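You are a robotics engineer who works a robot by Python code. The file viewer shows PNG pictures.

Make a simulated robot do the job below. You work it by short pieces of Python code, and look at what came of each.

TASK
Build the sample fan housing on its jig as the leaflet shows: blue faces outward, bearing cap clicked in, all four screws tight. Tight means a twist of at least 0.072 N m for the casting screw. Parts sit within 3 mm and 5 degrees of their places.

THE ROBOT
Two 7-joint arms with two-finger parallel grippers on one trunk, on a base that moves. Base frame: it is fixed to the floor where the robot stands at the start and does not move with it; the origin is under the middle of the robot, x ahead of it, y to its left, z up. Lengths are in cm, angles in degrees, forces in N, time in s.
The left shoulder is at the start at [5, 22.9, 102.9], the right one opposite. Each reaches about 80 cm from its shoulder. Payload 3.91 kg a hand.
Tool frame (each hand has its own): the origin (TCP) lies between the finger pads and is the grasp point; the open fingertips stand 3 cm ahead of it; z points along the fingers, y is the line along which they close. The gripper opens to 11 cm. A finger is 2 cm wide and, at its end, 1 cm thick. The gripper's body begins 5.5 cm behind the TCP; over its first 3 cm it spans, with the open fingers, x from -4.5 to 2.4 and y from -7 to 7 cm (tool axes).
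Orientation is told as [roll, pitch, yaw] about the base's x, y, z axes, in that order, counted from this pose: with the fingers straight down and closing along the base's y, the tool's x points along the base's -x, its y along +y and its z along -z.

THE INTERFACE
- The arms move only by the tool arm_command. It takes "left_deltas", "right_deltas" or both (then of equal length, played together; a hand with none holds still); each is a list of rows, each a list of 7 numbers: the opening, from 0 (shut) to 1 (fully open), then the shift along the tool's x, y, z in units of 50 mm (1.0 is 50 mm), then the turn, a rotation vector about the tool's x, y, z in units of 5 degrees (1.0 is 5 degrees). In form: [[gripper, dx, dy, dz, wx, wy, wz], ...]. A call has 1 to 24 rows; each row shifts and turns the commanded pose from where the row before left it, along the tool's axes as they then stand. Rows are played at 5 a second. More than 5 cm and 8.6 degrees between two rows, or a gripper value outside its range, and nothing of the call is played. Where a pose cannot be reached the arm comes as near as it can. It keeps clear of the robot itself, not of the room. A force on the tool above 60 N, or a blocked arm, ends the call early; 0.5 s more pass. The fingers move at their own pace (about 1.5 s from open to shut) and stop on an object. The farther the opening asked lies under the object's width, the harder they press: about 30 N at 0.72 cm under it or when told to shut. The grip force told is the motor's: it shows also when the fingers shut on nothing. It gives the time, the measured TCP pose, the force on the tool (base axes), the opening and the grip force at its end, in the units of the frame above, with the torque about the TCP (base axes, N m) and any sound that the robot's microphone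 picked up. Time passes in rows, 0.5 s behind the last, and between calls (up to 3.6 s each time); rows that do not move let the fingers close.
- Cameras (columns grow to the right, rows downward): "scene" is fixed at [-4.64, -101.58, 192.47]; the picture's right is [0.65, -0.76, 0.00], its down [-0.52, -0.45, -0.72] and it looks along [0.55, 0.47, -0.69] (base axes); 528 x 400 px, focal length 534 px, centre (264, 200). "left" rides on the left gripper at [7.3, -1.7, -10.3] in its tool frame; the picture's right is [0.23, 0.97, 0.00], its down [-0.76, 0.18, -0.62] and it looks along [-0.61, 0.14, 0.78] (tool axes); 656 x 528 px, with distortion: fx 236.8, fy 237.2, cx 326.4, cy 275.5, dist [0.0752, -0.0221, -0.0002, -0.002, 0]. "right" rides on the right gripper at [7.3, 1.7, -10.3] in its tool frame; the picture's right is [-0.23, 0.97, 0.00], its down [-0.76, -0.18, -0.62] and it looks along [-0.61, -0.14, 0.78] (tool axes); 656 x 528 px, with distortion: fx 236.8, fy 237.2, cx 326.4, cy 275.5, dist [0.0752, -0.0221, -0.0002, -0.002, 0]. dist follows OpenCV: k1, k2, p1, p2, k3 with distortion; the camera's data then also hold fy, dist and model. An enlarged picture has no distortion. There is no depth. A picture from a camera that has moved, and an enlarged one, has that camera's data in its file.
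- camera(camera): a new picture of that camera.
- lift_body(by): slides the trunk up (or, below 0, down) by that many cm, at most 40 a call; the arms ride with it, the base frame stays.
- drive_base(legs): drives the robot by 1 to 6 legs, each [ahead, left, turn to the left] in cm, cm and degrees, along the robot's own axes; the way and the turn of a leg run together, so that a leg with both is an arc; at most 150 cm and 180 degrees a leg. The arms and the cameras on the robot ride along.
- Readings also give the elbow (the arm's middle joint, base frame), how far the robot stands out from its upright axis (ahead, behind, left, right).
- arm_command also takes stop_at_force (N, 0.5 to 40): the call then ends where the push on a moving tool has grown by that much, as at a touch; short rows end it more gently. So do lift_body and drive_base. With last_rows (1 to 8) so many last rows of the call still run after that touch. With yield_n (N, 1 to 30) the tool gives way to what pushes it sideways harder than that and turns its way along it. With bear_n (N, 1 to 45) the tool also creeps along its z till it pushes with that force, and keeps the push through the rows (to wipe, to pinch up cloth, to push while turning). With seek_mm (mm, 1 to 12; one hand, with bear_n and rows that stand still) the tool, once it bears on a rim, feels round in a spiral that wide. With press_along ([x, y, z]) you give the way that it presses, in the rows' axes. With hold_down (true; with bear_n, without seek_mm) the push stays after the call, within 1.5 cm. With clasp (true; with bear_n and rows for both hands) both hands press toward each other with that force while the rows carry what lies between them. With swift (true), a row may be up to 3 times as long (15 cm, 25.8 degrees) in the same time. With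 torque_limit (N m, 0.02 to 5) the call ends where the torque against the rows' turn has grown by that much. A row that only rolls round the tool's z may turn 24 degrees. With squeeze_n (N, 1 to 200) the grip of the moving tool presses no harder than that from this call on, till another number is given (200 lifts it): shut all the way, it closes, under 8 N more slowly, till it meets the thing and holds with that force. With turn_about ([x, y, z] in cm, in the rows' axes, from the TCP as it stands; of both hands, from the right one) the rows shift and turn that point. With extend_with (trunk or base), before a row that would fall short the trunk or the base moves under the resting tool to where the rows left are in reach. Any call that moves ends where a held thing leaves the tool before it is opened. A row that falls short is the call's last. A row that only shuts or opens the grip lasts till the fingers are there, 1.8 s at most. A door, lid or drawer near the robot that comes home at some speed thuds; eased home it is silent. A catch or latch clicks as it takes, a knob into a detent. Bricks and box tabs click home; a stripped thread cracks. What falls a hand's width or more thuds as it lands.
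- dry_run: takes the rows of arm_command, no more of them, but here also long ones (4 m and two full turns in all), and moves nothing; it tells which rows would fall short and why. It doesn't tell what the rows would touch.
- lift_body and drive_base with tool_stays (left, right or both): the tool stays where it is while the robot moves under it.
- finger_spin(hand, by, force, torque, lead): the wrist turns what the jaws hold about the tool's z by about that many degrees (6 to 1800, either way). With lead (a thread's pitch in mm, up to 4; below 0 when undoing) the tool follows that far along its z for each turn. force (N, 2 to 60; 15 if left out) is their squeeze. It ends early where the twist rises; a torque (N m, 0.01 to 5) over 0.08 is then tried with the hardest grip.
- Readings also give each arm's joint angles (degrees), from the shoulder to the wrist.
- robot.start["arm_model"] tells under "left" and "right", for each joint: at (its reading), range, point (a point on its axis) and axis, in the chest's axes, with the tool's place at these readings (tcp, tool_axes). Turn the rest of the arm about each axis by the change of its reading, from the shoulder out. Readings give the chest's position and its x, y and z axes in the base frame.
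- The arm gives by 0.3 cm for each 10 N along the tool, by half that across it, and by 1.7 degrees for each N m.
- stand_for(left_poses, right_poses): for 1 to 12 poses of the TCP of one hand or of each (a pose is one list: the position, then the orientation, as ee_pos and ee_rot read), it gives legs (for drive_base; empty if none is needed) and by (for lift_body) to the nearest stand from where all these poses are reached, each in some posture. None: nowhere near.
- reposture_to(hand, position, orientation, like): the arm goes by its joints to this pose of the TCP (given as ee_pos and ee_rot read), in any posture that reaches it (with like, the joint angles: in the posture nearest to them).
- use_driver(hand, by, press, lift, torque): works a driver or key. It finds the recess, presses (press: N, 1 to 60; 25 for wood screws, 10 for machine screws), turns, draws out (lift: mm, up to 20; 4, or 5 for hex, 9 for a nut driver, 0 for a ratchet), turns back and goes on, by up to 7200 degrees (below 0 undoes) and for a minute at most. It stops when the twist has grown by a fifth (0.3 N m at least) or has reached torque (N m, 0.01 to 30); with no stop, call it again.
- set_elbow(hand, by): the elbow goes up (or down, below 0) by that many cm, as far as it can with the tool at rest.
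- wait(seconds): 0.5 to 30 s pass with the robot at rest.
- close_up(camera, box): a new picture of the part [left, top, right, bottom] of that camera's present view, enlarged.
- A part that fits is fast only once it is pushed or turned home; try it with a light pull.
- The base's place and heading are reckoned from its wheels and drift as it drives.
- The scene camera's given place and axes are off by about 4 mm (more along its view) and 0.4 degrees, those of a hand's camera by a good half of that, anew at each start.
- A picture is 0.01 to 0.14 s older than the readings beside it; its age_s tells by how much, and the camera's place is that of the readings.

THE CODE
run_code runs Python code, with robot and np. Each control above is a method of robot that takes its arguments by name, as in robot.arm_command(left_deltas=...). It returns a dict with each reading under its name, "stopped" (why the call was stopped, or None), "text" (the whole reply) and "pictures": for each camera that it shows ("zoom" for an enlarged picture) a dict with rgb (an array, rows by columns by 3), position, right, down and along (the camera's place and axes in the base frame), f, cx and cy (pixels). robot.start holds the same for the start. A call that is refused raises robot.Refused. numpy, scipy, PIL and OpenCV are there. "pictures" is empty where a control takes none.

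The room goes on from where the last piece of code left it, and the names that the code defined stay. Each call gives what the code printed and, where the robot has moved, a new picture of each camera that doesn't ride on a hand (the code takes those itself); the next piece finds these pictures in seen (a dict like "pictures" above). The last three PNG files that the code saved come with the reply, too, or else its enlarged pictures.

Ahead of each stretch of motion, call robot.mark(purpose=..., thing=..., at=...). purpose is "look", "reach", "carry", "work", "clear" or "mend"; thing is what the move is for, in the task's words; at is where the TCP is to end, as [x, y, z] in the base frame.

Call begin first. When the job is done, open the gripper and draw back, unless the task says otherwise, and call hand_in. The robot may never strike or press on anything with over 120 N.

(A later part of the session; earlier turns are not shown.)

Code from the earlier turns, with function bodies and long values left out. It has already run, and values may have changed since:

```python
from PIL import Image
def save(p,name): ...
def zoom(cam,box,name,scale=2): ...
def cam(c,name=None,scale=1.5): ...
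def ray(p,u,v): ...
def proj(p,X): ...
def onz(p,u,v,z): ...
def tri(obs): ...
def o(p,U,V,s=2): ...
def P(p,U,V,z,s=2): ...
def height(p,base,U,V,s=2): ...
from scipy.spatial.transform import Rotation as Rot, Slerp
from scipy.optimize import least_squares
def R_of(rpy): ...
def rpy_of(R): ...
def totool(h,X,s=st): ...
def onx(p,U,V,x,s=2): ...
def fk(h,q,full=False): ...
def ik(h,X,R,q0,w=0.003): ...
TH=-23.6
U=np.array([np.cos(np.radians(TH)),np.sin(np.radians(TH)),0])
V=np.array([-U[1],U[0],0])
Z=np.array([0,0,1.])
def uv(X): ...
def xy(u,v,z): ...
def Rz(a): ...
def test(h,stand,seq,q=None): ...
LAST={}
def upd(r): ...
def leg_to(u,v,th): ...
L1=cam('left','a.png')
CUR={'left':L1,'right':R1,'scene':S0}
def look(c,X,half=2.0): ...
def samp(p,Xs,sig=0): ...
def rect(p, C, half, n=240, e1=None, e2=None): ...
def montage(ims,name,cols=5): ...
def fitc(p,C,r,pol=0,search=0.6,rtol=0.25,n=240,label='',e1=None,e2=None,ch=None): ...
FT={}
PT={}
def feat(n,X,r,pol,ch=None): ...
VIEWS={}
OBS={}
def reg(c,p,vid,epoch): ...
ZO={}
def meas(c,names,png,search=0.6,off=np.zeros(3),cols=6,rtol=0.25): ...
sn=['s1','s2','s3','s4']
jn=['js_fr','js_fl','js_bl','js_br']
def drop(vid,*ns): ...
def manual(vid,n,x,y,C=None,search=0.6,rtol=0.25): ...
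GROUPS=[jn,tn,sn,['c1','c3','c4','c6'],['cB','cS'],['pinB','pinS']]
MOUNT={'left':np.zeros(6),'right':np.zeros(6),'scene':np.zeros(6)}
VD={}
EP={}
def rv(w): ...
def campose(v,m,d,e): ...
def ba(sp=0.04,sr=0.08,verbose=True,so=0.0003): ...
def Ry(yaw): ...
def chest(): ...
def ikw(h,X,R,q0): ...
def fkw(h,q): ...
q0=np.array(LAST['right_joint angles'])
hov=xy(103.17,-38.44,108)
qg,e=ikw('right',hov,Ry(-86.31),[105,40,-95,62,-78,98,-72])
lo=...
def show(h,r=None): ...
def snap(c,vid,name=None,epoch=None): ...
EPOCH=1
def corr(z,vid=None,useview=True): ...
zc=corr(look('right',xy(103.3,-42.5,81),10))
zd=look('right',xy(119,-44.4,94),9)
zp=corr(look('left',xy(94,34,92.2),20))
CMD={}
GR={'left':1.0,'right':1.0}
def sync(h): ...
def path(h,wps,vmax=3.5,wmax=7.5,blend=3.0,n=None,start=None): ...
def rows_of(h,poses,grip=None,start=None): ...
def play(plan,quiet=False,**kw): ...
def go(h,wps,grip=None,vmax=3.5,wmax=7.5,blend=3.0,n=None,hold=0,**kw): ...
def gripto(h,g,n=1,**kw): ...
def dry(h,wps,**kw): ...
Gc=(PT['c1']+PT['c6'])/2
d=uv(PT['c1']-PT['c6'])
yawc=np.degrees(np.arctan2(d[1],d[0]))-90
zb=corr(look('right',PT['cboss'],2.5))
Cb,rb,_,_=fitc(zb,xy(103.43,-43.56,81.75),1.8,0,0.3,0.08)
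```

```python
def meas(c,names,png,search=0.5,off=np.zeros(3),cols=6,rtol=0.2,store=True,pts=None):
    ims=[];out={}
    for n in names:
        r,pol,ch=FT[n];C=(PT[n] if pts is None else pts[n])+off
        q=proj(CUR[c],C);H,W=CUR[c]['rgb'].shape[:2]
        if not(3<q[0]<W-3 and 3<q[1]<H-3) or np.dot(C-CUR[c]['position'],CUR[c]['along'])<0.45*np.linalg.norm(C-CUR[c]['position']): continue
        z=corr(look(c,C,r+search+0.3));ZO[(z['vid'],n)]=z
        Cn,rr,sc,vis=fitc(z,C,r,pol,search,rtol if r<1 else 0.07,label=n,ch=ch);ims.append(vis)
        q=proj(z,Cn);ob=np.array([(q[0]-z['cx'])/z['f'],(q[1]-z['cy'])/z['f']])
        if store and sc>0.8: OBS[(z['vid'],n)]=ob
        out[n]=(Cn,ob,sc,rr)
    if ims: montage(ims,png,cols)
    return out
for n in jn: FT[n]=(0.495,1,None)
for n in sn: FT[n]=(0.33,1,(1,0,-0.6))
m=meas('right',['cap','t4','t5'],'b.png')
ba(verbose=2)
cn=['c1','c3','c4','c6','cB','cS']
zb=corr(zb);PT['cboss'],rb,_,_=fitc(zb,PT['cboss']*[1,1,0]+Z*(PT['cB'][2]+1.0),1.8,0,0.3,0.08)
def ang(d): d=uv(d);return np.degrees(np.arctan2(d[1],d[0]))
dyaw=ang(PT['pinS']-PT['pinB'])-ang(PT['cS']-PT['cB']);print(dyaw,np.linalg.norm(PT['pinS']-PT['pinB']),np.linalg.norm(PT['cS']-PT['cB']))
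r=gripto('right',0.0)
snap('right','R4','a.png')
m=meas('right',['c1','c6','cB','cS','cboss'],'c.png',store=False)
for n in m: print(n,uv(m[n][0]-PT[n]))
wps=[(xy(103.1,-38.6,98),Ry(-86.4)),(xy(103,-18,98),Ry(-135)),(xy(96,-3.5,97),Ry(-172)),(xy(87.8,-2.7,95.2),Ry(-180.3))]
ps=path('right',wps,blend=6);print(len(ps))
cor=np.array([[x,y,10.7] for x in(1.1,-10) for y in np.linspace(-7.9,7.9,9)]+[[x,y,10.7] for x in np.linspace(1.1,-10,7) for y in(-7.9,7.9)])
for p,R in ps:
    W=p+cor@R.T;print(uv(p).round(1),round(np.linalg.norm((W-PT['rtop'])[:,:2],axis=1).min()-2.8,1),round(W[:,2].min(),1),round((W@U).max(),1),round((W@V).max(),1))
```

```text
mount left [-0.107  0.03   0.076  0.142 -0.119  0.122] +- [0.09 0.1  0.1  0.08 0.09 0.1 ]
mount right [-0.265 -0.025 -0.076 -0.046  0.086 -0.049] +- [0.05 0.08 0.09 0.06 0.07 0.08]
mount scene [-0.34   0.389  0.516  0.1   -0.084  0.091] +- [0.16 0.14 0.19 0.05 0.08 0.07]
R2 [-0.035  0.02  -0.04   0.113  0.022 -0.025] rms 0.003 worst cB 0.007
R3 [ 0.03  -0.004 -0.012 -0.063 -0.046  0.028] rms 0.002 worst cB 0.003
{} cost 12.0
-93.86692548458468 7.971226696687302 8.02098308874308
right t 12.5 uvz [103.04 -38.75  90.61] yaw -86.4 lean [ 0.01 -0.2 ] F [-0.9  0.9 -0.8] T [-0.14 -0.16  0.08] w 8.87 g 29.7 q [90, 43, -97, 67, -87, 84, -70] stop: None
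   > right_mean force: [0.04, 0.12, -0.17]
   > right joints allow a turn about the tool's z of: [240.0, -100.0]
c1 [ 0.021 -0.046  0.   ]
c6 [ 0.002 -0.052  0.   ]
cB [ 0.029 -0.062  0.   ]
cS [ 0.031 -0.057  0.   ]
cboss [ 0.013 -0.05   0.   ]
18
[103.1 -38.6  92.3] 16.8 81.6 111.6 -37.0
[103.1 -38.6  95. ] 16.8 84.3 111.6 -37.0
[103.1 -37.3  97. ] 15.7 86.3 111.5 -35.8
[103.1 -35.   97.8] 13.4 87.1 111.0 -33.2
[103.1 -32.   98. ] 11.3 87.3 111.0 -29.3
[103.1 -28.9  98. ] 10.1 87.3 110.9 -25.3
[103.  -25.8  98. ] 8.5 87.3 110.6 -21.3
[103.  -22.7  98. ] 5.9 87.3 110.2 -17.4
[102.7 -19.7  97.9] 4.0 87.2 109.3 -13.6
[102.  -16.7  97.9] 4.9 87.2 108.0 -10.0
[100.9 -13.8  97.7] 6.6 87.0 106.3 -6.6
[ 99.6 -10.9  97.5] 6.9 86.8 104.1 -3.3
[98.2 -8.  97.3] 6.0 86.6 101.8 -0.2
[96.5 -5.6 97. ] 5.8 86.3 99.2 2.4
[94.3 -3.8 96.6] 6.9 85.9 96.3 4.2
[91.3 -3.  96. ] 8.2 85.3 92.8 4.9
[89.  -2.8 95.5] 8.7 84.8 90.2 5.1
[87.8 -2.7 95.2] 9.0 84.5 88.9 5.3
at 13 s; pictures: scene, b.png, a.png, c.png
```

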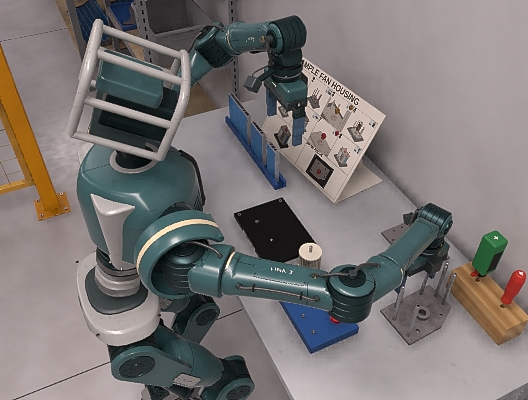

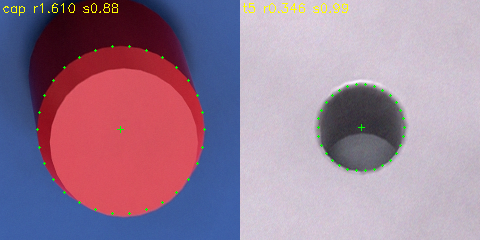

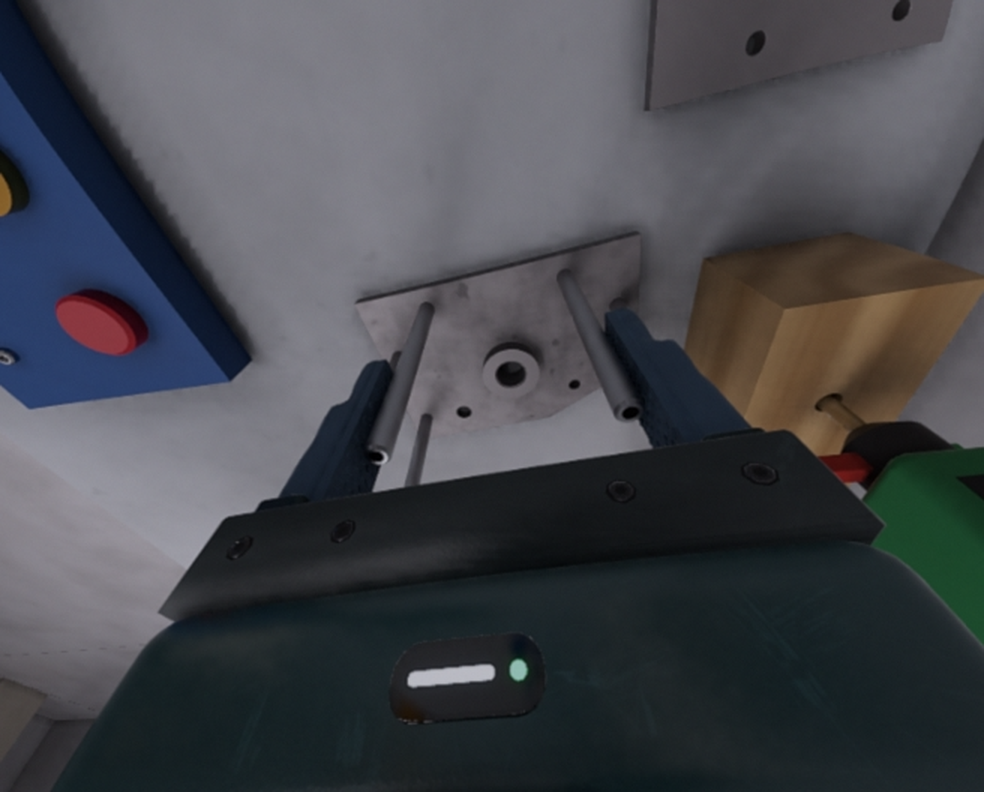

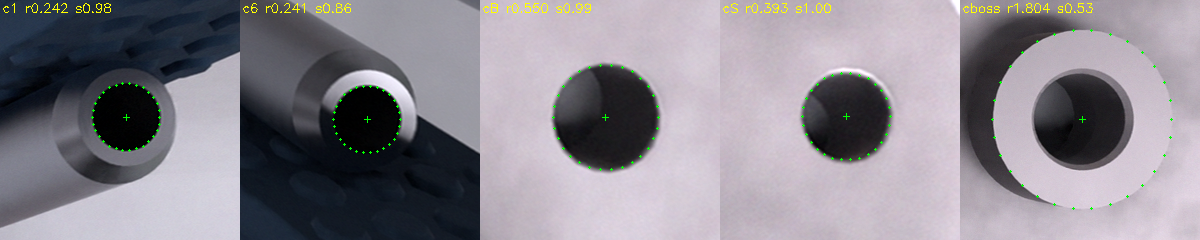

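```python
tp,tR=np.array(LAST['right_ee_pos']),R_of(LAST['right_ee_rot'])
INH={n:tR.T@(PT[n]+xy(0.02,-0.05,0)-tp) for n in cn+['cboss']}
wps=[(xy(103.1,-38.6,98),Ry(-86.4)),(xy(103.5,-18,98),Ry(-135)),(xy(96,-3.5,97),Ry(-172)),(xy(87.55,-2.8,95.0),Ry(-180.3))]
ps=path('right',wps,blend=6,n=22)
pl=path('left',[(xy(87,24,118),Ry(20))],vmax=4)
print(robot.dry_run(right_deltas=rows_of('right',ps),left_deltas=rows_of('left',pl+[pl[-1]]*(22-len(pl))))['text'])
robot.mark(purpose='carry',thing='base casting',at=xy(87.55,-2.8,92.2).tolist())
r=play({'right':(ps,0.0),'left':(pl,1.0)})
snap('right','R5','a.png');snap('left','L2','b.png')
def inworld(h,D): 
    tp,tR=np.array(LAST[h+'_ee_pos']),R_of(LAST[h+'_ee_rot']);return {n:tp+tR@D[n] for n in D}
mc=meas('right',['c1','c6','cB','cS','cboss'],'c.png',store=False,pts=inworld('right',INH))
```

```text
every row is in reach
right t 17.6 uvz [87.51 -2.97 94.88] yaw 179.8 lean [ 0.3 -0. ] F [-0.3 -0.7 -5.3] T [-0.   -0.17  0.  ] w 8.87 g 29.6 q [100, 9, -99, 92, -81, 82, 82] stop: None
   > left joints allow a turn about the tool's z of: [50.0, -300.0]
   > right joints allow a turn about the tool's z of: [90.0, -250.0]
left t 17.6 uvz [ 87.16  23.75 117.96] yaw 19.8 lean [ 0.07 -0.19] F [ 0.4 -0.2 -0.6] T [ 0.    0.02 -0.01] w 11.0 g 0.1 q [134, 56, -104, 96, -63, 110, -118] stop: None
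   > left joints allow a turn about the tool's z of: [50.0, -300.0]
   > right joints allow a turn about the tool's z of: [90.0, -250.0]
at 18 s; pictures: scene, a.png, b.png, c.png
```

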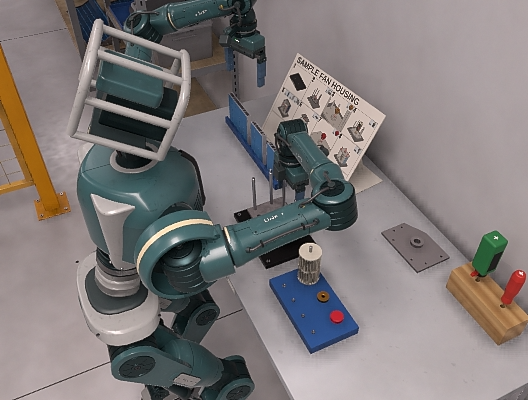

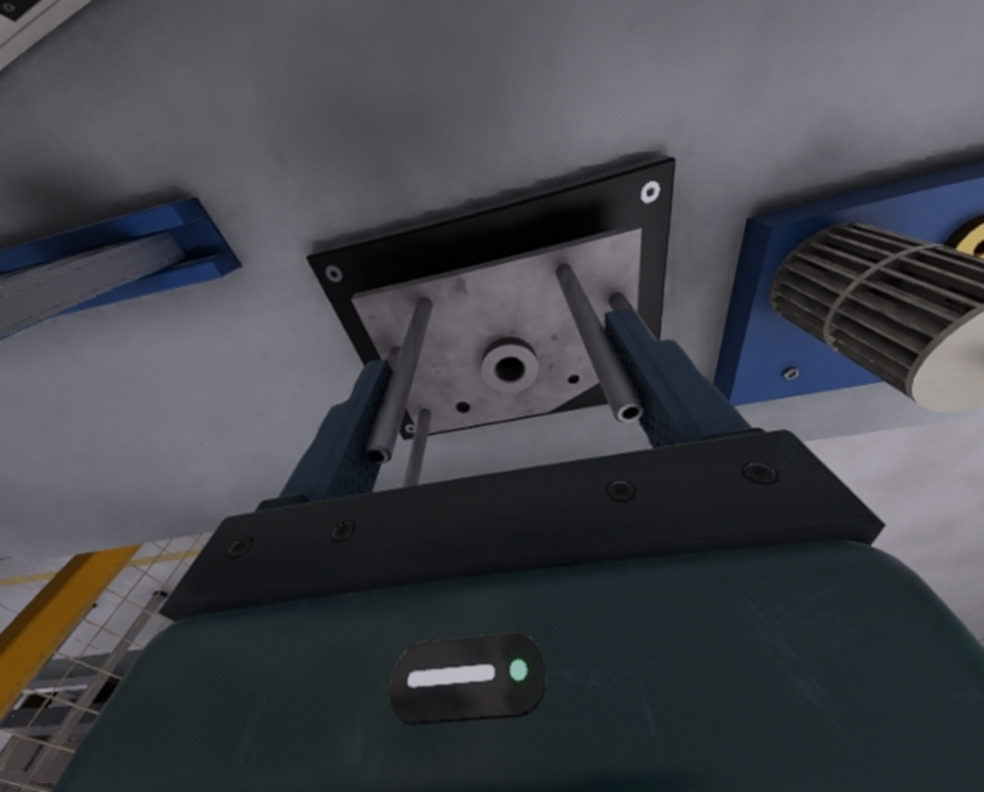

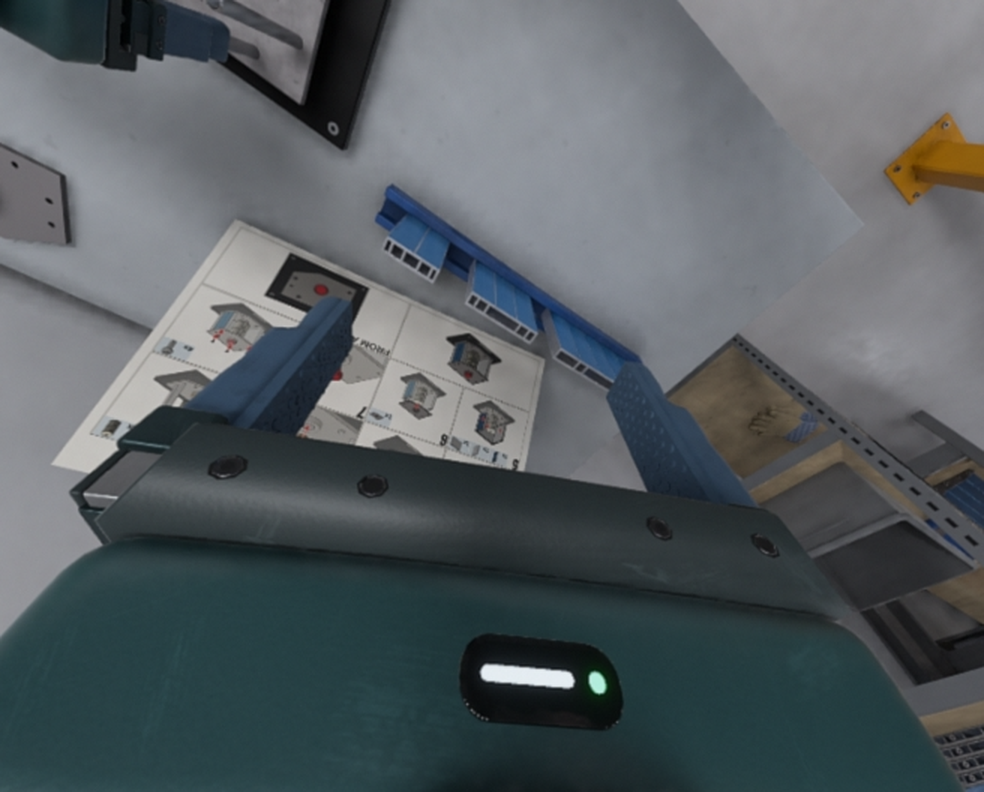

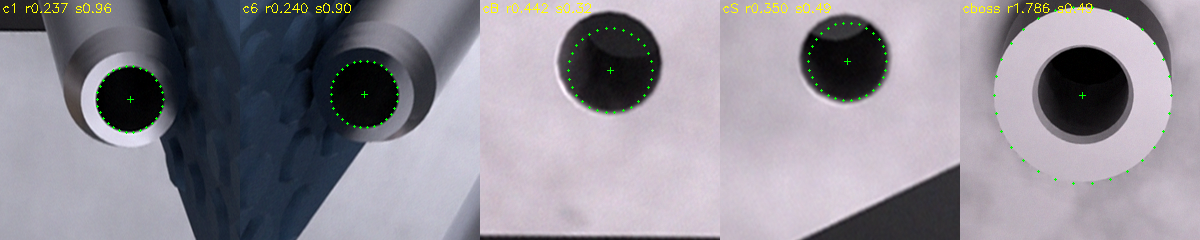

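```python
m=meas('right',['js_bl','js_br','s1'],'a.png');m2=meas('left',['js_bl','t1','t2','t3'],'b.png')
ba(verbose=2)
CM={n:PT[n].copy() for n in cn+['cboss']}
Wc=inworld('right',INH)
for n in('cB','cS','cboss'): Wc[n]=Wc[n]+xy(0.35,0,-0.2)
Wc['c4']=Wc['c4']+xy(0,0,-0.25)
mc=meas('right',['c1','c6','cB','cS','cboss'],'a.png',store=False,pts=Wc)
ms=meas('scene',['c4'],'c.png',store=False,pts=Wc)
def posefit(W,obs,prior=None):
    """W: name->approx world point (rigid). obs: list of (vid,name,ob)"""
    c0=np.mean(list(W.values()),0)
    cp={v:campose(VIEWS[v],MOUNT[VIEWS[v]['cam']],VD.get(v,np.zeros(6)),EP.get(VIEWS[v]['epoch'])) for v,_,_ in obs}
    def tf(x,X): return c0+rv(x[3:])@(X-c0)+x[:3]
    def f(x):
        r=[]
        for v,n,ob in obs:
            p,R=cp[v];c=R.T@(tf(x,W[n])-p);r.append((c[:2]/c[2]-ob)*c[2]/0.01)
        r.append(x/np.array(prior if prior is not None else [1,1,1,3,3,3]));return np.concatenate(r)
    s=least_squares(f,np.zeros(6),loss='soft_l1',f_scale=2);print('res mm',(s.fun[:-6]*.1).round(2))
    return {n:tf(s.x,W[n]) for n in W},s.x
def kabsch(A,B):
    A=np.array(A);B=np.array(B);R=Rot.align_vectors(B-B.mean(0),A-A.mean(0))[0].as_matrix();return R,B.mean(0)-R@A.mean(0)
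Wn,x=posefit(inworld('right',INH),[('R5',n,mc[n][1]) for n in mc]+[('S',n,ms[n][1]) for n in ms])
print(uv(x[:3]),uv(x[3:]))
dyaw=ang(PT['pinS']-PT['pinB'])-ang(CM['cS']-CM['cB'])
mid=(CM['cS']+CM['cB'])/2;tg=(PT['pinS']+PT['pinB'])/2;tg[2]=PT['js_bl'][2]+0.75
CG={n:tg+Rz(dyaw)@(CM[n]-mid) for n in CM}
for n in Wn: print(n,uv(Wn[n]),uv(CG[n]))
Rk,tk=kabsch([Wn[n] for n in Wn],[CG[n] for n in Wn]);print('rot needed',uv(np.degrees(Rot.from_matrix(Rk).as_rotvec())))
print('jig centre',uv(np.mean([PT[n] for n in jn],0)),ang(PT['js_bl']-PT['js_br']),ang(CG['c6']-CG['c1']))
```

```text
mount left [-0.151 -0.005  0.013  0.166 -0.105  0.107] +- [0.06 0.08 0.09 0.07 0.07 0.07]
mount right [-0.306 -0.044 -0.075 -0.045  0.16  -0.137] +- [0.03 0.07 0.08 0.06 0.06 0.05]
mount scene [-0.281  0.461  0.39   0.117 -0.14   0.044] +- [0.11 0.13 0.13 0.04 0.05 0.05]
R5 [-0.006  0.012 -0.004  0.028  0.013  0.143] rms 0.002 worst s1 0.002
L2 [ 0.003 -0.037 -0.002 -0.047  0.021 -0.046] rms 0.003 worst js_bl 0.005
{} cost 17.2
res mm [-0.08  0.03  0.02  0.04 -0.04  0.05 -0.03 -0.01  0.09 -0.03  0.1   0.04]
[ 0.324 -0.037 -0.086] [-0.06  -1.327  0.101]
c1 [87.735 -7.028 97.104] [87.607 -6.871 94.368]
c3 [82.637 -9.826 96.945] [82.497 -9.662 94.368]
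c4 [79.956  3.772 96.846] [79.836  3.954 94.369]
c6 [87.747  0.963 97.096] [87.633  1.128 94.368]
cB [80.225  0.966 84.873] [79.72   1.156 82.38 ]
cS [80.817 -7.033 84.9  ] [80.3   -6.852 82.38 ]
cboss [83.177 -3.047 85.972] [82.689 -2.873 83.422]
rot needed [ 0.05   1.832 -0.103]
jig centre [83.307 -2.841 81.631] 89.87501000755323 89.81639979961324
at 18 s; pictures: b.png, a.png, c.png
```

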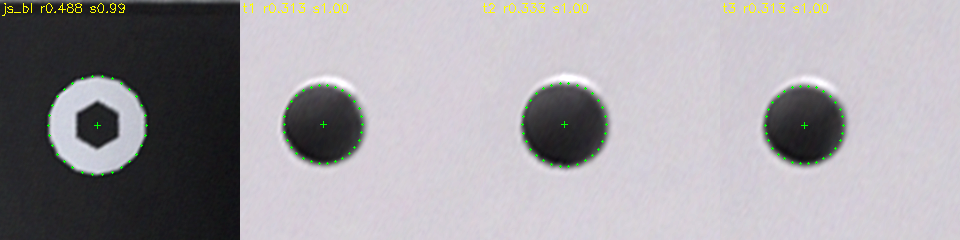

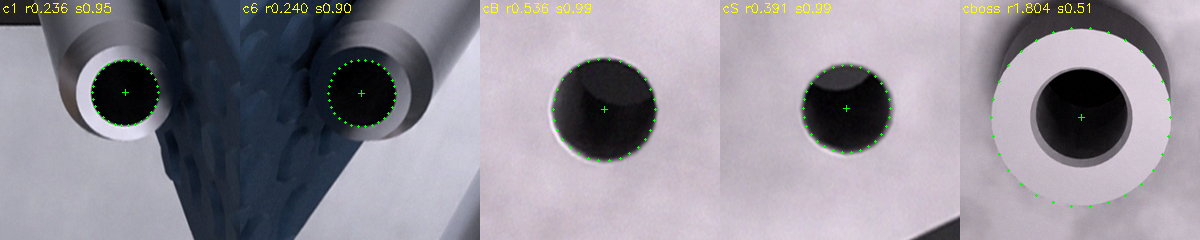

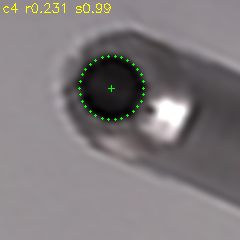

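```python
def rigid(h,Rk,tk,dz=0):
    p,R=CMD[h];return (Rk@p+tk+dz*Z,Rk@R)
def tohand(h,W):
    tp,tR=np.array(LAST[h+'_ee_pos']),R_of(LAST[h+'_ee_rot']);return {n:tR.T@(W[n]-tp) for n in W}
INH=tohand('right',Wn)
exp=Rk@np.array(LAST['right_ee_pos'])+tk+1.5*Z;print('expect',uv(exp))
r=go('right',[rigid('right',Rk,tk,1.5)],n=3)
snap('right','R6')
m=meas('right',['js_bl','js_br','s1'],'a.png');ba(verbose=1)
Wc=inworld('right',INH)
mc=meas('right',['c1','c6','cB','cS','cboss'],'b.png',store=False,pts=Wc);ms=meas('scene',['c4'],'c.png',store=False,pts=Wc)
Wn,x=posefit(Wc,[('R6',n,mc[n][1]) for n in mc]+[('S',n,ms[n][1]) for n in ms])
def castgoal():
    dyaw=ang(PT['pinS']-PT['pinB'])-ang(CM['cS']-CM['cB'])
    mid=(CM['cS']+CM['cB'])/2;tg=(PT['pinS']+PT['pinB'])/2;tg[2]=PT['js_bl'][2]+0.75
    return {n:tg+Rz(dyaw)@(CM[n]-mid) for n in CM}
CG=castgoal()
for n in Wn: print(n,uv(Wn[n]-CG[n]))
Rk,tk=kabsch([Wn[n] for n in Wn],[CG[n] for n in Wn]);print('rot needed',uv(np.degrees(Rot.from_matrix(Rk).as_rotvec())))
```

```text
expect [87.31  -2.802 93.657]
right t 18.6 uvz [87.41 -2.83 93.84] yaw 179.7 lean [-1.7  -0.09] F [-0.2 -0.6 -4.2] T [ 0.01 -0.16 -0.01] w 8.87 g 29.7 q [98, 8, -100, 91, -80, 82, 82] stop: None
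   > right joints allow a turn about the tool's z of: [90.0, -250.0]
mount left [-0.127 -0.014  0.006  0.157 -0.103  0.096] +- [0.05 0.08 0.09 0.07 0.07 0.07]
mount right [-0.308 -0.052 -0.088 -0.053  0.175 -0.138] +- [0.03 0.07 0.08 0.06 0.05 0.05]
mount scene [-0.302  0.456  0.351  0.115 -0.139  0.034] +- [0.11 0.12 0.13 0.04 0.05 0.05]
R6 [ 0.012 -0.02   0.033 -0.04   0.029  0.022] rms 0.001 worst s1 0.001
{} cost 18.4
res mm [-0.12  0.01  0.07  0.05  0.02 -0.02 -0.05 -0.04  0.07  0.05  0.09 -0.02]
c1 [-0.027  0.036  1.559]
c3 [-0.02   0.033  1.557]
c4 [-0.033  0.017  1.542]
c6 [-0.036  0.028  1.551]
cB [-0.021  0.01   1.555]
cS [-0.012  0.018  1.563]
cboss [-0.007  0.024  1.52 ]
rot needed [ 0.042  0.06  -0.067]
at 19 s; pictures: scene, a.png, b.png, c.png
```

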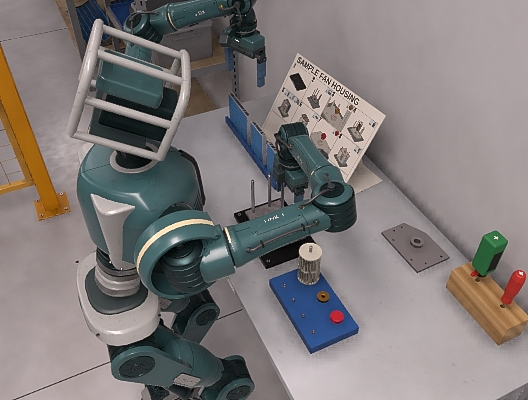

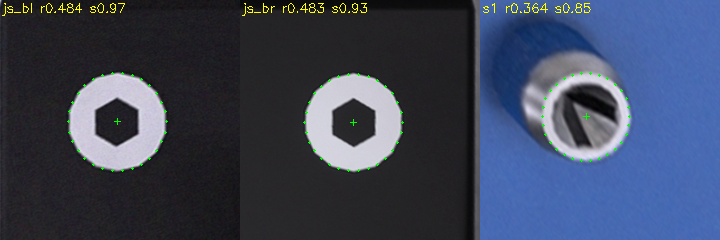

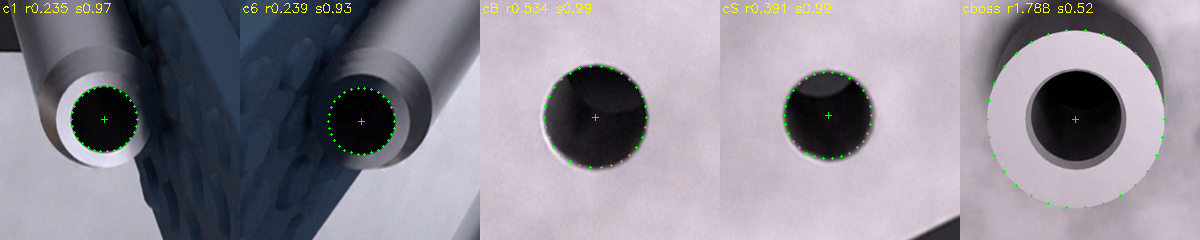

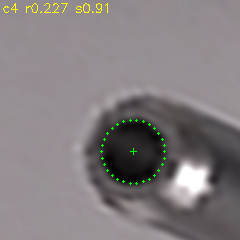

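```python
INH=tohand('right',Wn)
def rel(h,du,dv,dz): return (CMD[h][0]+xy(du,dv,dz),CMD[h][1])
r=go('right',[rel('right',0.015,-0.015,-1.9)],n=7,stop_at_force=7)
snap('right','R7','a.png')
m=meas('right',['js_bl','js_br','s1'],'b.png');ba(verbose=1)
Wc=inworld('right',INH)
mc=meas('right',['c1','c6','cboss'],'b.png',store=False,pts=Wc);ms=meas('scene',['c4'],'c.png',store=False,pts=Wc)
Wn,x=posefit(Wc,[('R7',n,mc[n][1]) for n in mc]+[('S',n,ms[n][1]) for n in ms])
CG=castgoal()
for n in Wn: print(n,uv(Wn[n]-CG[n]))
def view(c,X,half,name,s=2):
    z=look(c,X,half);im=Image.fromarray(z['rgb']);im.resize((im.width*s,im.height*s),Image.LANCZOS).save(name);return corr(z)
z=view('right',CG['cboss'],7,'c.png')
```

```text
right t 20.3 uvz [87.35 -2.59 92.2 ] yaw 179.8 lean [-1.9  -0.09] F [ 0.3 -2.6  3.4] T [ 0.36 -0.07  0.22] w 8.87 g 29.6 q [97, 8, -101, 91, -82, 80, 82] stop: None
   > right joints allow a turn about the tool's z of: [90.0, -250.0]
mount left [-0.096 -0.021 -0.001  0.152 -0.101  0.083] +- [0.05 0.08 0.09 0.07 0.07 0.07]
mount right [-0.303 -0.061 -0.102 -0.06   0.173 -0.131] +- [0.03 0.07 0.08 0.06 0.05 0.05]
mount scene [-0.32   0.436  0.302  0.105 -0.14   0.022] +- [0.11 0.12 0.13 0.04 0.05 0.05]
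R7 [ 0.005 -0.056  0.058 -0.056 -0.032 -0.088] rms 0.002 worst js_br 0.003
{} cost 22.7
res mm [-0.15  0.03  0.08  0.06  0.01  0.01  0.16  0.02]
c1 [-0.028  0.094  0.003]
c3 [-0.016  0.081 -0.001]
c4 [-0.055  0.06  -0.004]
c6 [-0.052  0.086  0.002]
cB [-0.039  0.063  0.007]
cS [-0.016  0.072  0.009]
cboss [-0.018  0.082 -0.033]
at 20 s; pictures: scene, a.png, b.png, c.png
```

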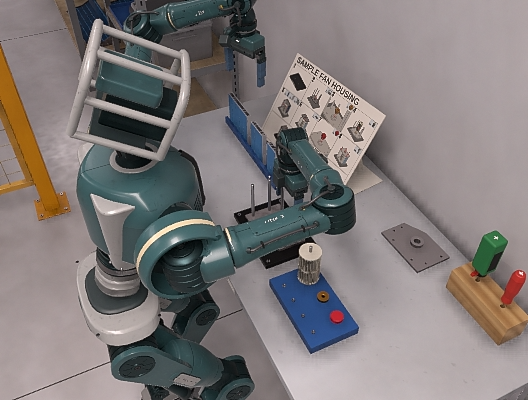

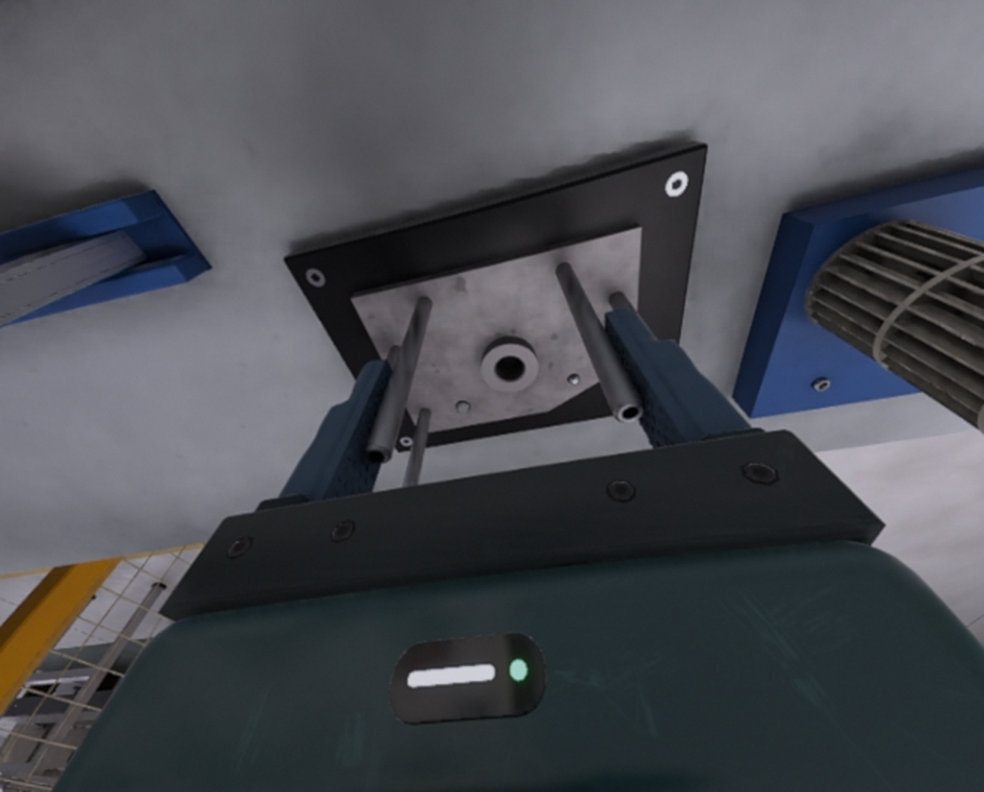

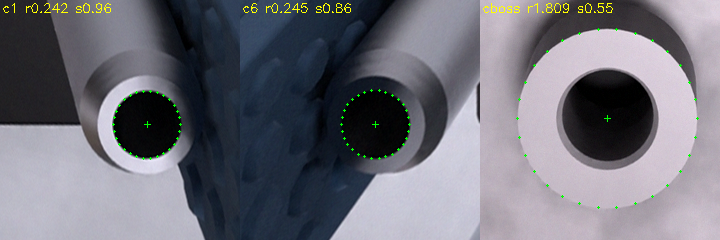

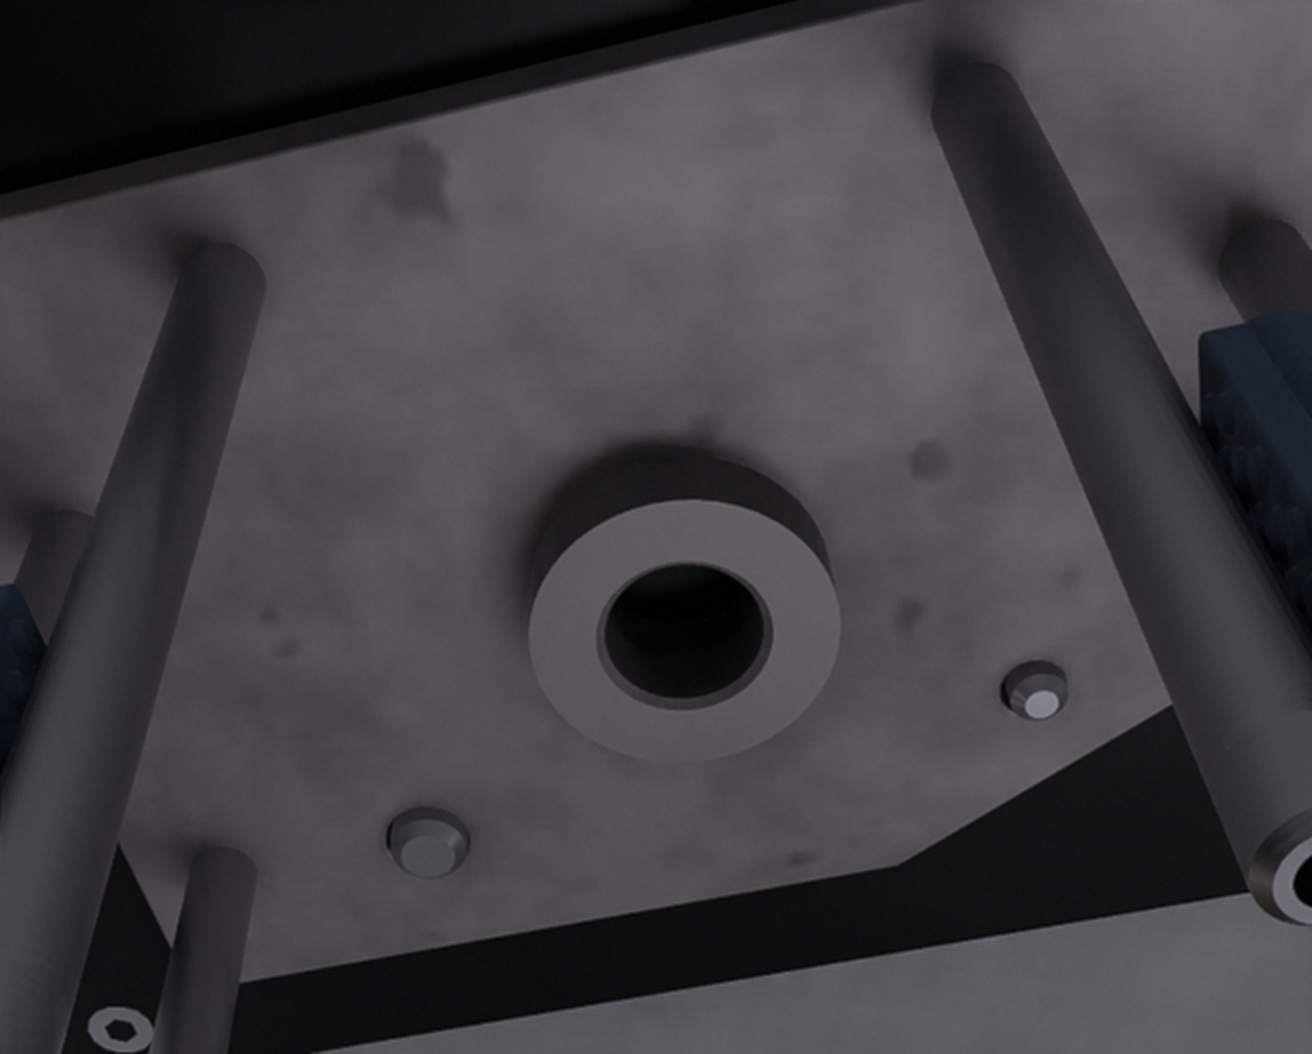

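```python
robot.mark(purpose='clear',thing='base casting',at=xy(87.5,-2.7,100).tolist())
r=gripto('right',0.93)
robot.mark(purpose='reach',thing='bush',at=(PT['bush']+2.3*Z).tolist())
B=PT['bush'].copy()
wps=[(xy(87.6,-2.7,101.5),Ry(-180)),(B*[1,1,0]+101*Z,Ry(-115)),(B*[1,1,0]+89*Z,Ry(-115))]
ps=path('right',wps,blend=3)
for p,R in ps: print(uv(p).round(1),end=' ')
g=[0.93]*4+list(np.linspace(0.93,0.42,8))
r=play({'right':(ps,g)})
snap('right','R8','a.png')
m=meas('right',['bush','cap']+sn,'b.png');ba(verbose=1)
print(uv(PT['bush']),uv(PT['cap']),uv(PT['rtop']))
z=view('right',PT['bush'],4,'c.png')
```

```text
right t 21.3 uvz [87.35 -2.59 92.21] yaw 179.7 lean [-1.9  -0.09] F [-0.9 -0.1 -0.8] T [-0.03 -0.06  0.02] w 10.28 g 0.0 q [97, 8, -101, 91, -82, 80, 82] stop: None
   > right_mean force: [0.18, -0.09, -0.89]
   > right joints allow a turn about the tool's z of: [90.0, -250.0]
[87.4 -2.7 93.4] [87.5 -2.7 96.1] [87.5 -2.8 99.4] [ 87.4  -4.2 101.2] [ 86.9  -7.  101.4] [ 86.4 -10.  101.4] [ 85.9 -13.1 101.3] [ 85.4 -16.1 101.3] [ 85.  -19.2 101.2] [ 84.5 -22.2 101.1] [ 84.  -25.2 101.1] [ 83.5 -28.1 100.9] [ 83.3 -29.7  99.2] [ 83.2 -29.8  96. ] [ 83.2 -29.8  92.6] [ 83.2 -29.8  90.2] [ 83.2 -29.8  89. ] right t 25.3 uvz [ 83.09 -29.69  88.9 ] yaw -114.8 lean [ 0.1  -0.27] F [-0.5  0.7  0.1] T [0.01 0.   0.01] w 4.63 g 0.0 q [89, 60, -99, 123, -96, 82, -2] stop: None
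   > right joints allow a turn about the tool's z of: [170.0, -170.0]
mount left [-0.09  -0.019  0.007  0.152 -0.092  0.083] +- [0.05 0.08 0.09 0.07 0.07 0.07]
mount right [-0.292 -0.039 -0.095 -0.042  0.155 -0.134] +- [0.03 0.07 0.08 0.05 0.05 0.05]
mount scene [-0.319  0.422  0.297  0.106 -0.142  0.036] +- [0.11 0.12 0.13 0.04 0.05 0.05]
R8 [-0.071 -0.083  0.04  -0.027  0.015 -0.002] rms 0.002 worst bush 0.002
{} cost 28.9
[ 83.249 -29.817  83.361] [ 83.24  -36.324  83.472] [ 83.251 -22.304  92.389]
at 25 s; pictures: scene, a.png, b.png, c.png
```

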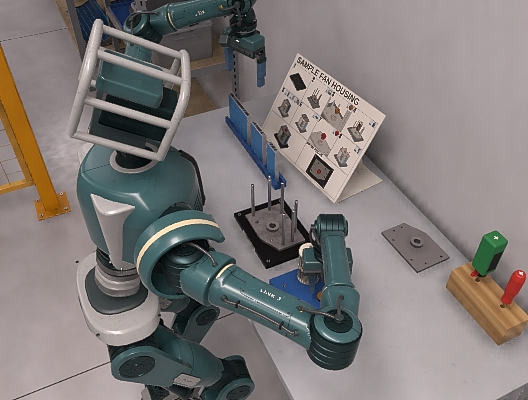

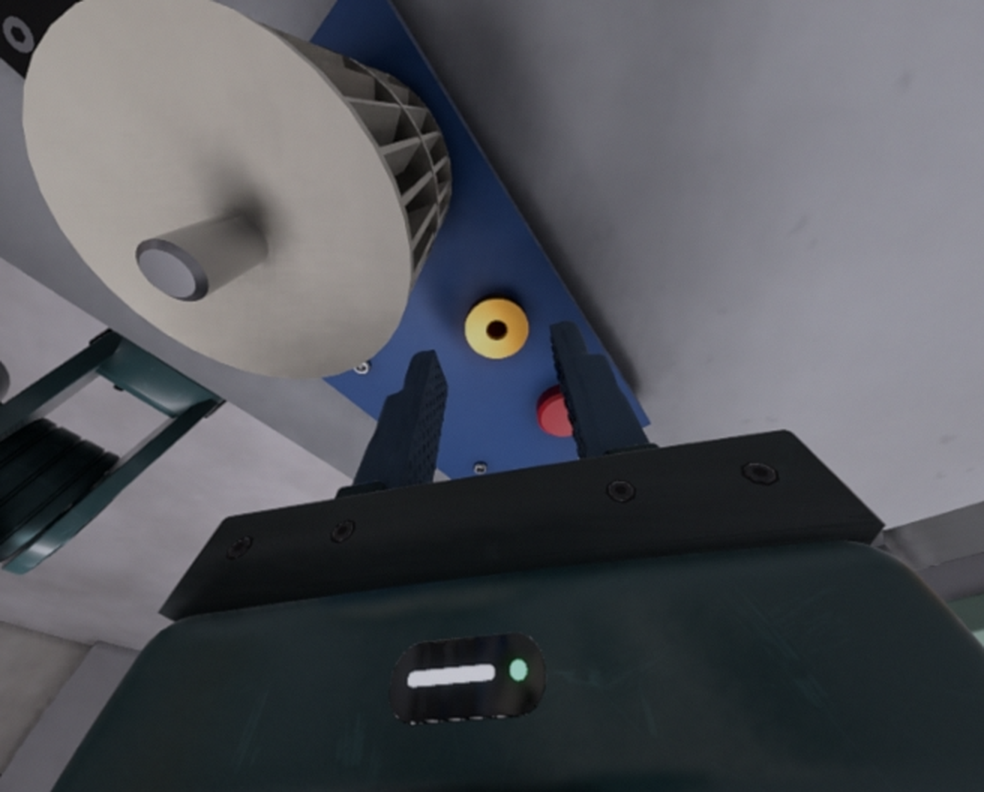

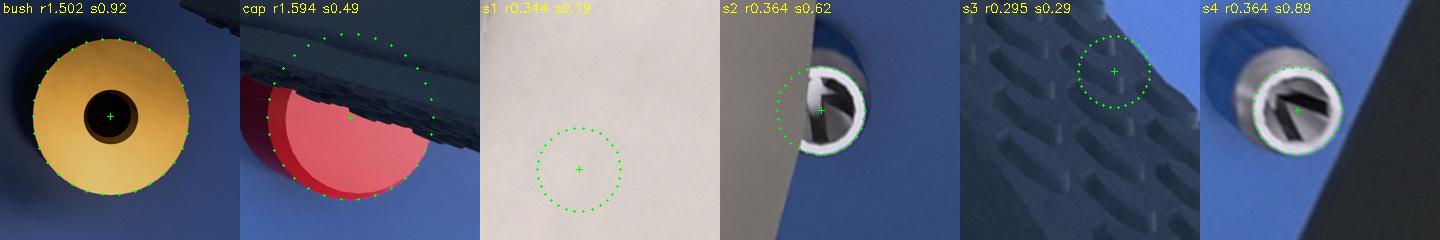

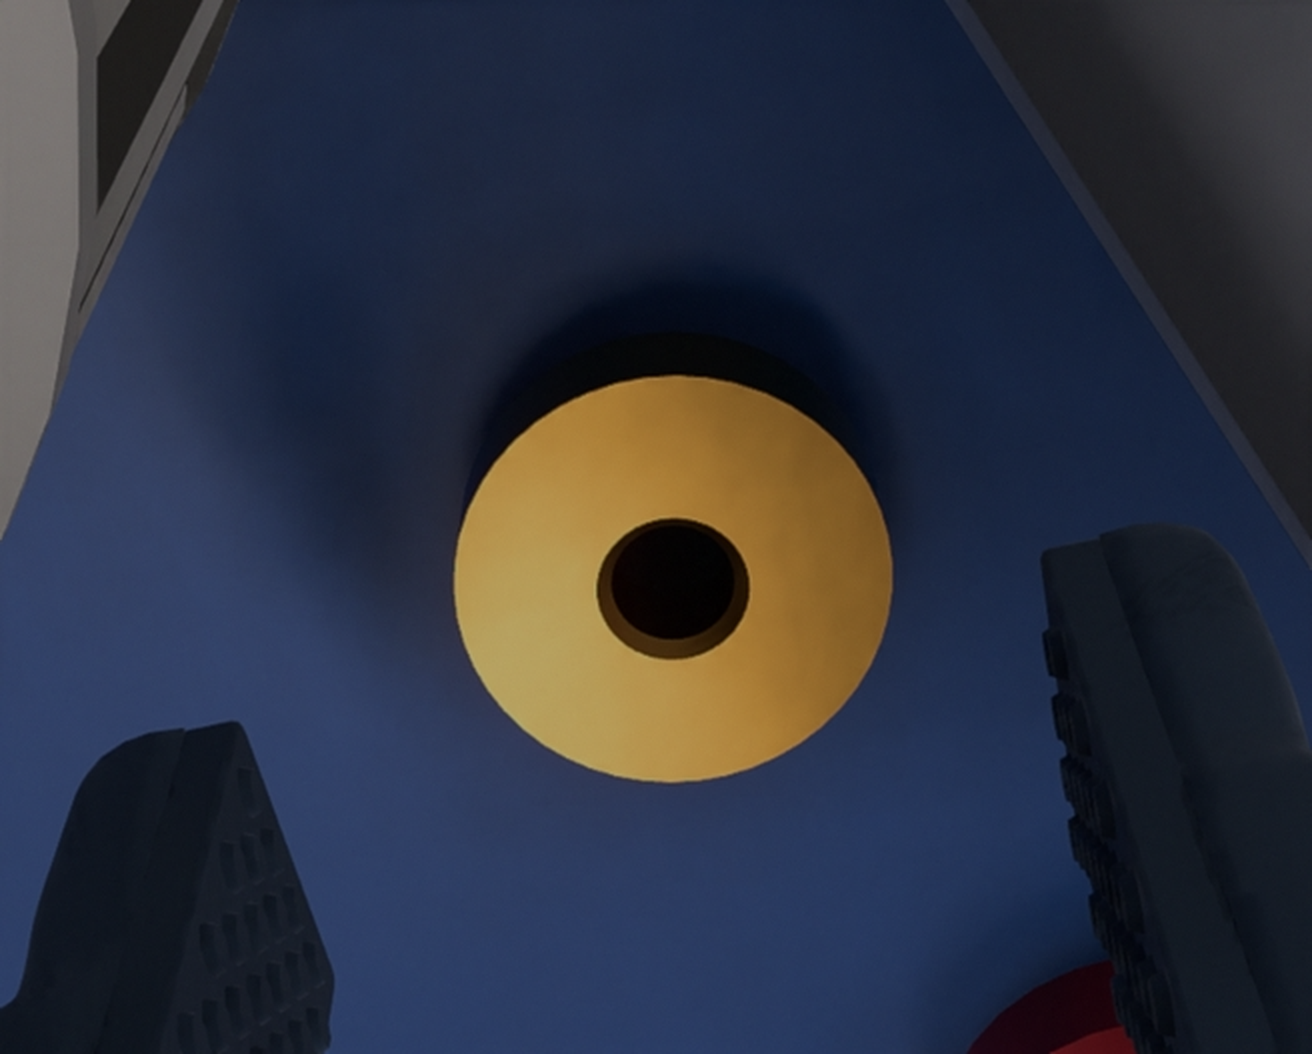

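```python
Etop=onz(z,336,187.5,PT['bush'][2]);print(height(z,Etop,672,334))
for n in('c1','c3','c4','c6'): feat('k'+n[1],Wn[n],0.235,-1)
feat('kboss',Wn['cboss'],1.8,0);GROUPS.append(['k1','k3','k4','k6']);kn=['k1','k3','k4','k6']
feat('rtip',PT['rtop']+1.95*Z,0.3,0)
for n,k in(('c1','k1'),('c6','k6'),('cboss','kboss')): OBS[('R7',k)]=mc[n][1]
ms=meas('scene',kn+['kboss','js_fr'],'a.png');OBS[('S','kboss')]=ms['kboss'][1]
OBS[('R8','s2')]=m['s2'][1]
m3=meas('right',['js_br','rtip'],'b.png')
ba(sp=0.06,sr=0.1,verbose=3)
for n in kn+['kboss','bush','rtop']: print(n,uv(PT[n]))
print(uv(m3['rtip'][0]),m3['rtip'][3])
def truetcp(vid):
    W=VIEWS[vid];d=VD[vid];p=W['tp']+d[:3];R=rv(d[3:])@W['tR'];e=EP.get(W['epoch'])
    if e is not None:
        Re=rv([0,0,e[2]]);c0=np.array([76,-50,0]);p=c0+Re@(p-c0)+np.array([e[0],e[1],0]);R=Re@R
    return p,R
p,R=truetcp('R8');print(uv(p),np.degrees(uv(R[:,2])))
z=corr(z)
for q in [(238,722),(334,978),(1043,550)]: print(R.T@(onz(z,q[0]/2,q[1]/2,p[2]-3)-p))
zz=view('scene',xy(85,-24,95),9,'c.png')
```

```text
[ 65.672 -59.914  82.632]
mount left [-0.086 -0.018  0.012  0.148 -0.089  0.081] +- [0.06 0.09 0.09 0.08 0.08 0.08]
mount right [-0.284 -0.04  -0.088 -0.038  0.143 -0.133] +- [0.03 0.07 0.09 0.05 0.06 0.06]
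mount scene [-0.302  0.423  0.284  0.106 -0.149  0.042] +- [0.13 0.13 0.15 0.04 0.05 0.05]
R6 [ 0.03   0.015  0.01  -0.012  0.038  0.051] rms 0.001 worst s1 0.001
R7 [ 0.027 -0.054  0.058 -0.025 -0.038 -0.087] rms 0.001 worst js_bl 0.001
R8 [-0.077 -0.081  0.039 -0.021  0.006 -0.005] rms 0.001 worst bush 0.001
{} cost 18.8
k1 [87.557 -6.75  94.337]
k3 [82.442 -9.541 94.337]
k4 [79.758  4.074 94.337]
k6 [87.564  1.256 94.338]
kboss [82.654 -2.743 83.358]
bush [ 83.246 -29.819  83.356]
rtop [ 83.251 -22.302  92.382]
[ 83.375 -22.327  94.339] 0.293366036007363
[ 83.057 -29.791  88.939] [  0.1    -0.287 -57.295]
[ 1.047 -2.329  2.987]
[-0.852 -2.316  2.995]
[1.056 2.489 3.005]
at 25 s; pictures: a.png, b.png, c.png
```

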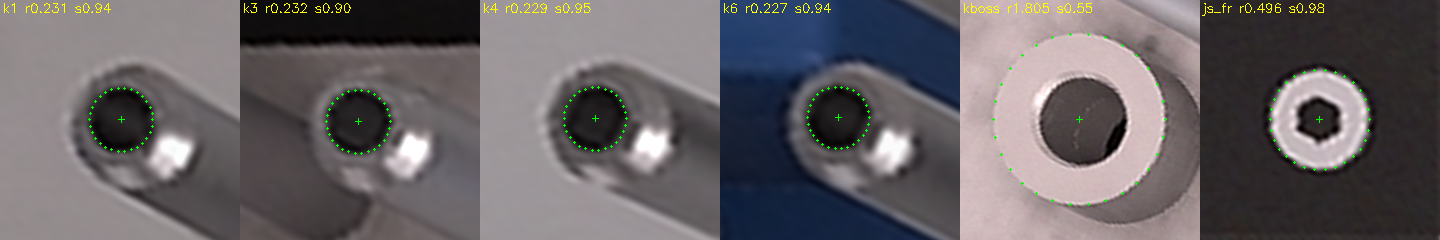

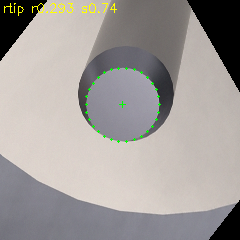

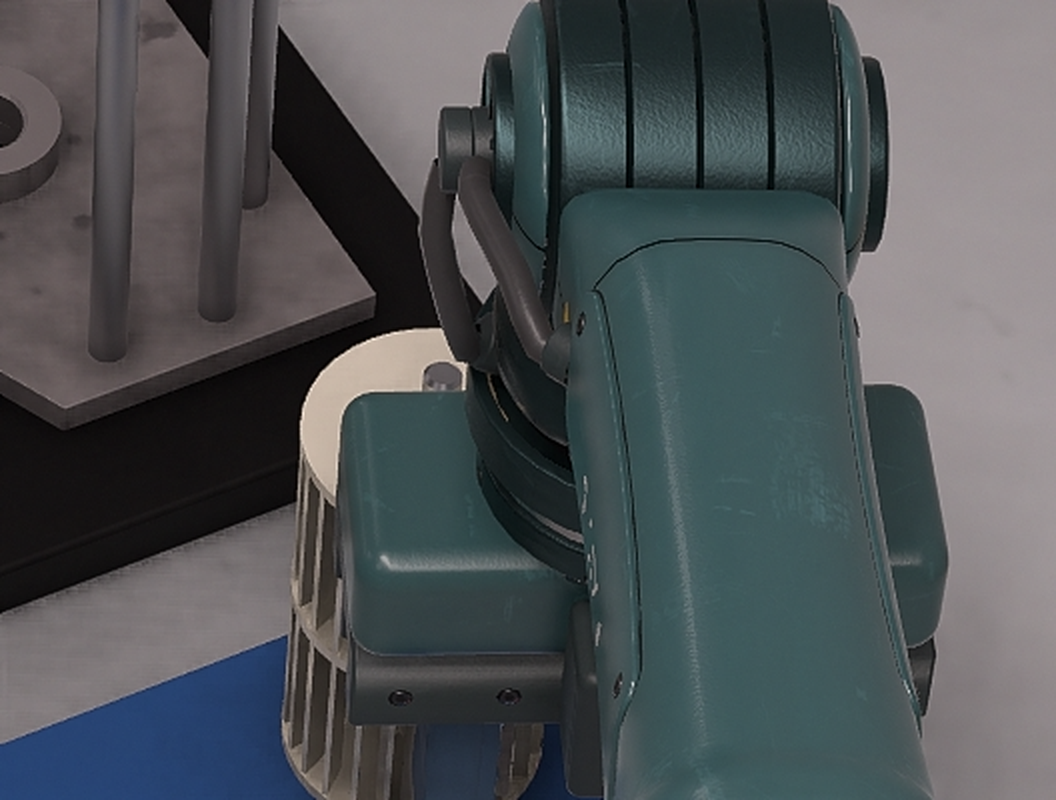

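```python
r=go('right',[rel('right',0.15,-0.05,-3.2)],n=4,stop_at_force=4)
r=gripto('right',0.0)
snap('right','R9','a.png')
m=meas('right',['bush'],'b.png',store=False);m2=meas('right',['s2','s3','s4','js_br'],'c.png')
print(uv(m['bush'][0]),m['bush'][2:])
```

```text
right t 27.0 uvz [ 83.31 -29.76  85.72] yaw -114.8 lean [ 0.1  -0.27] F [-0.7 -0.2 -0.7] T [ 0.02 -0.02  0.  ] w 4.63 g 0.0 q [87, 59, -103, 121, -100, 78, -2] stop: None
   > right joints allow a turn about the tool's z of: [170.0, -170.0]
right t 27.7 uvz [ 83.25 -29.74  85.72] yaw -114.8 lean [ 0.01 -0.22] F [-1.9  1.1 -0.4] T [0.02 0.02 0.04] w 2.9 g 29.7 q [87, 59, -103, 121, -100, 78, -2] stop: None
   > right_mean force: [-0.36, 0.42, -0.13]
   > right joints allow a turn about the tool's z of: [170.0, -170.0]
[ 83.432 -29.782  83.356] (np.float64(0.7879934188641389), np.float64(1.4905847241025298))
at 28 s; pictures: scene, a.png, b.png, c.png
```

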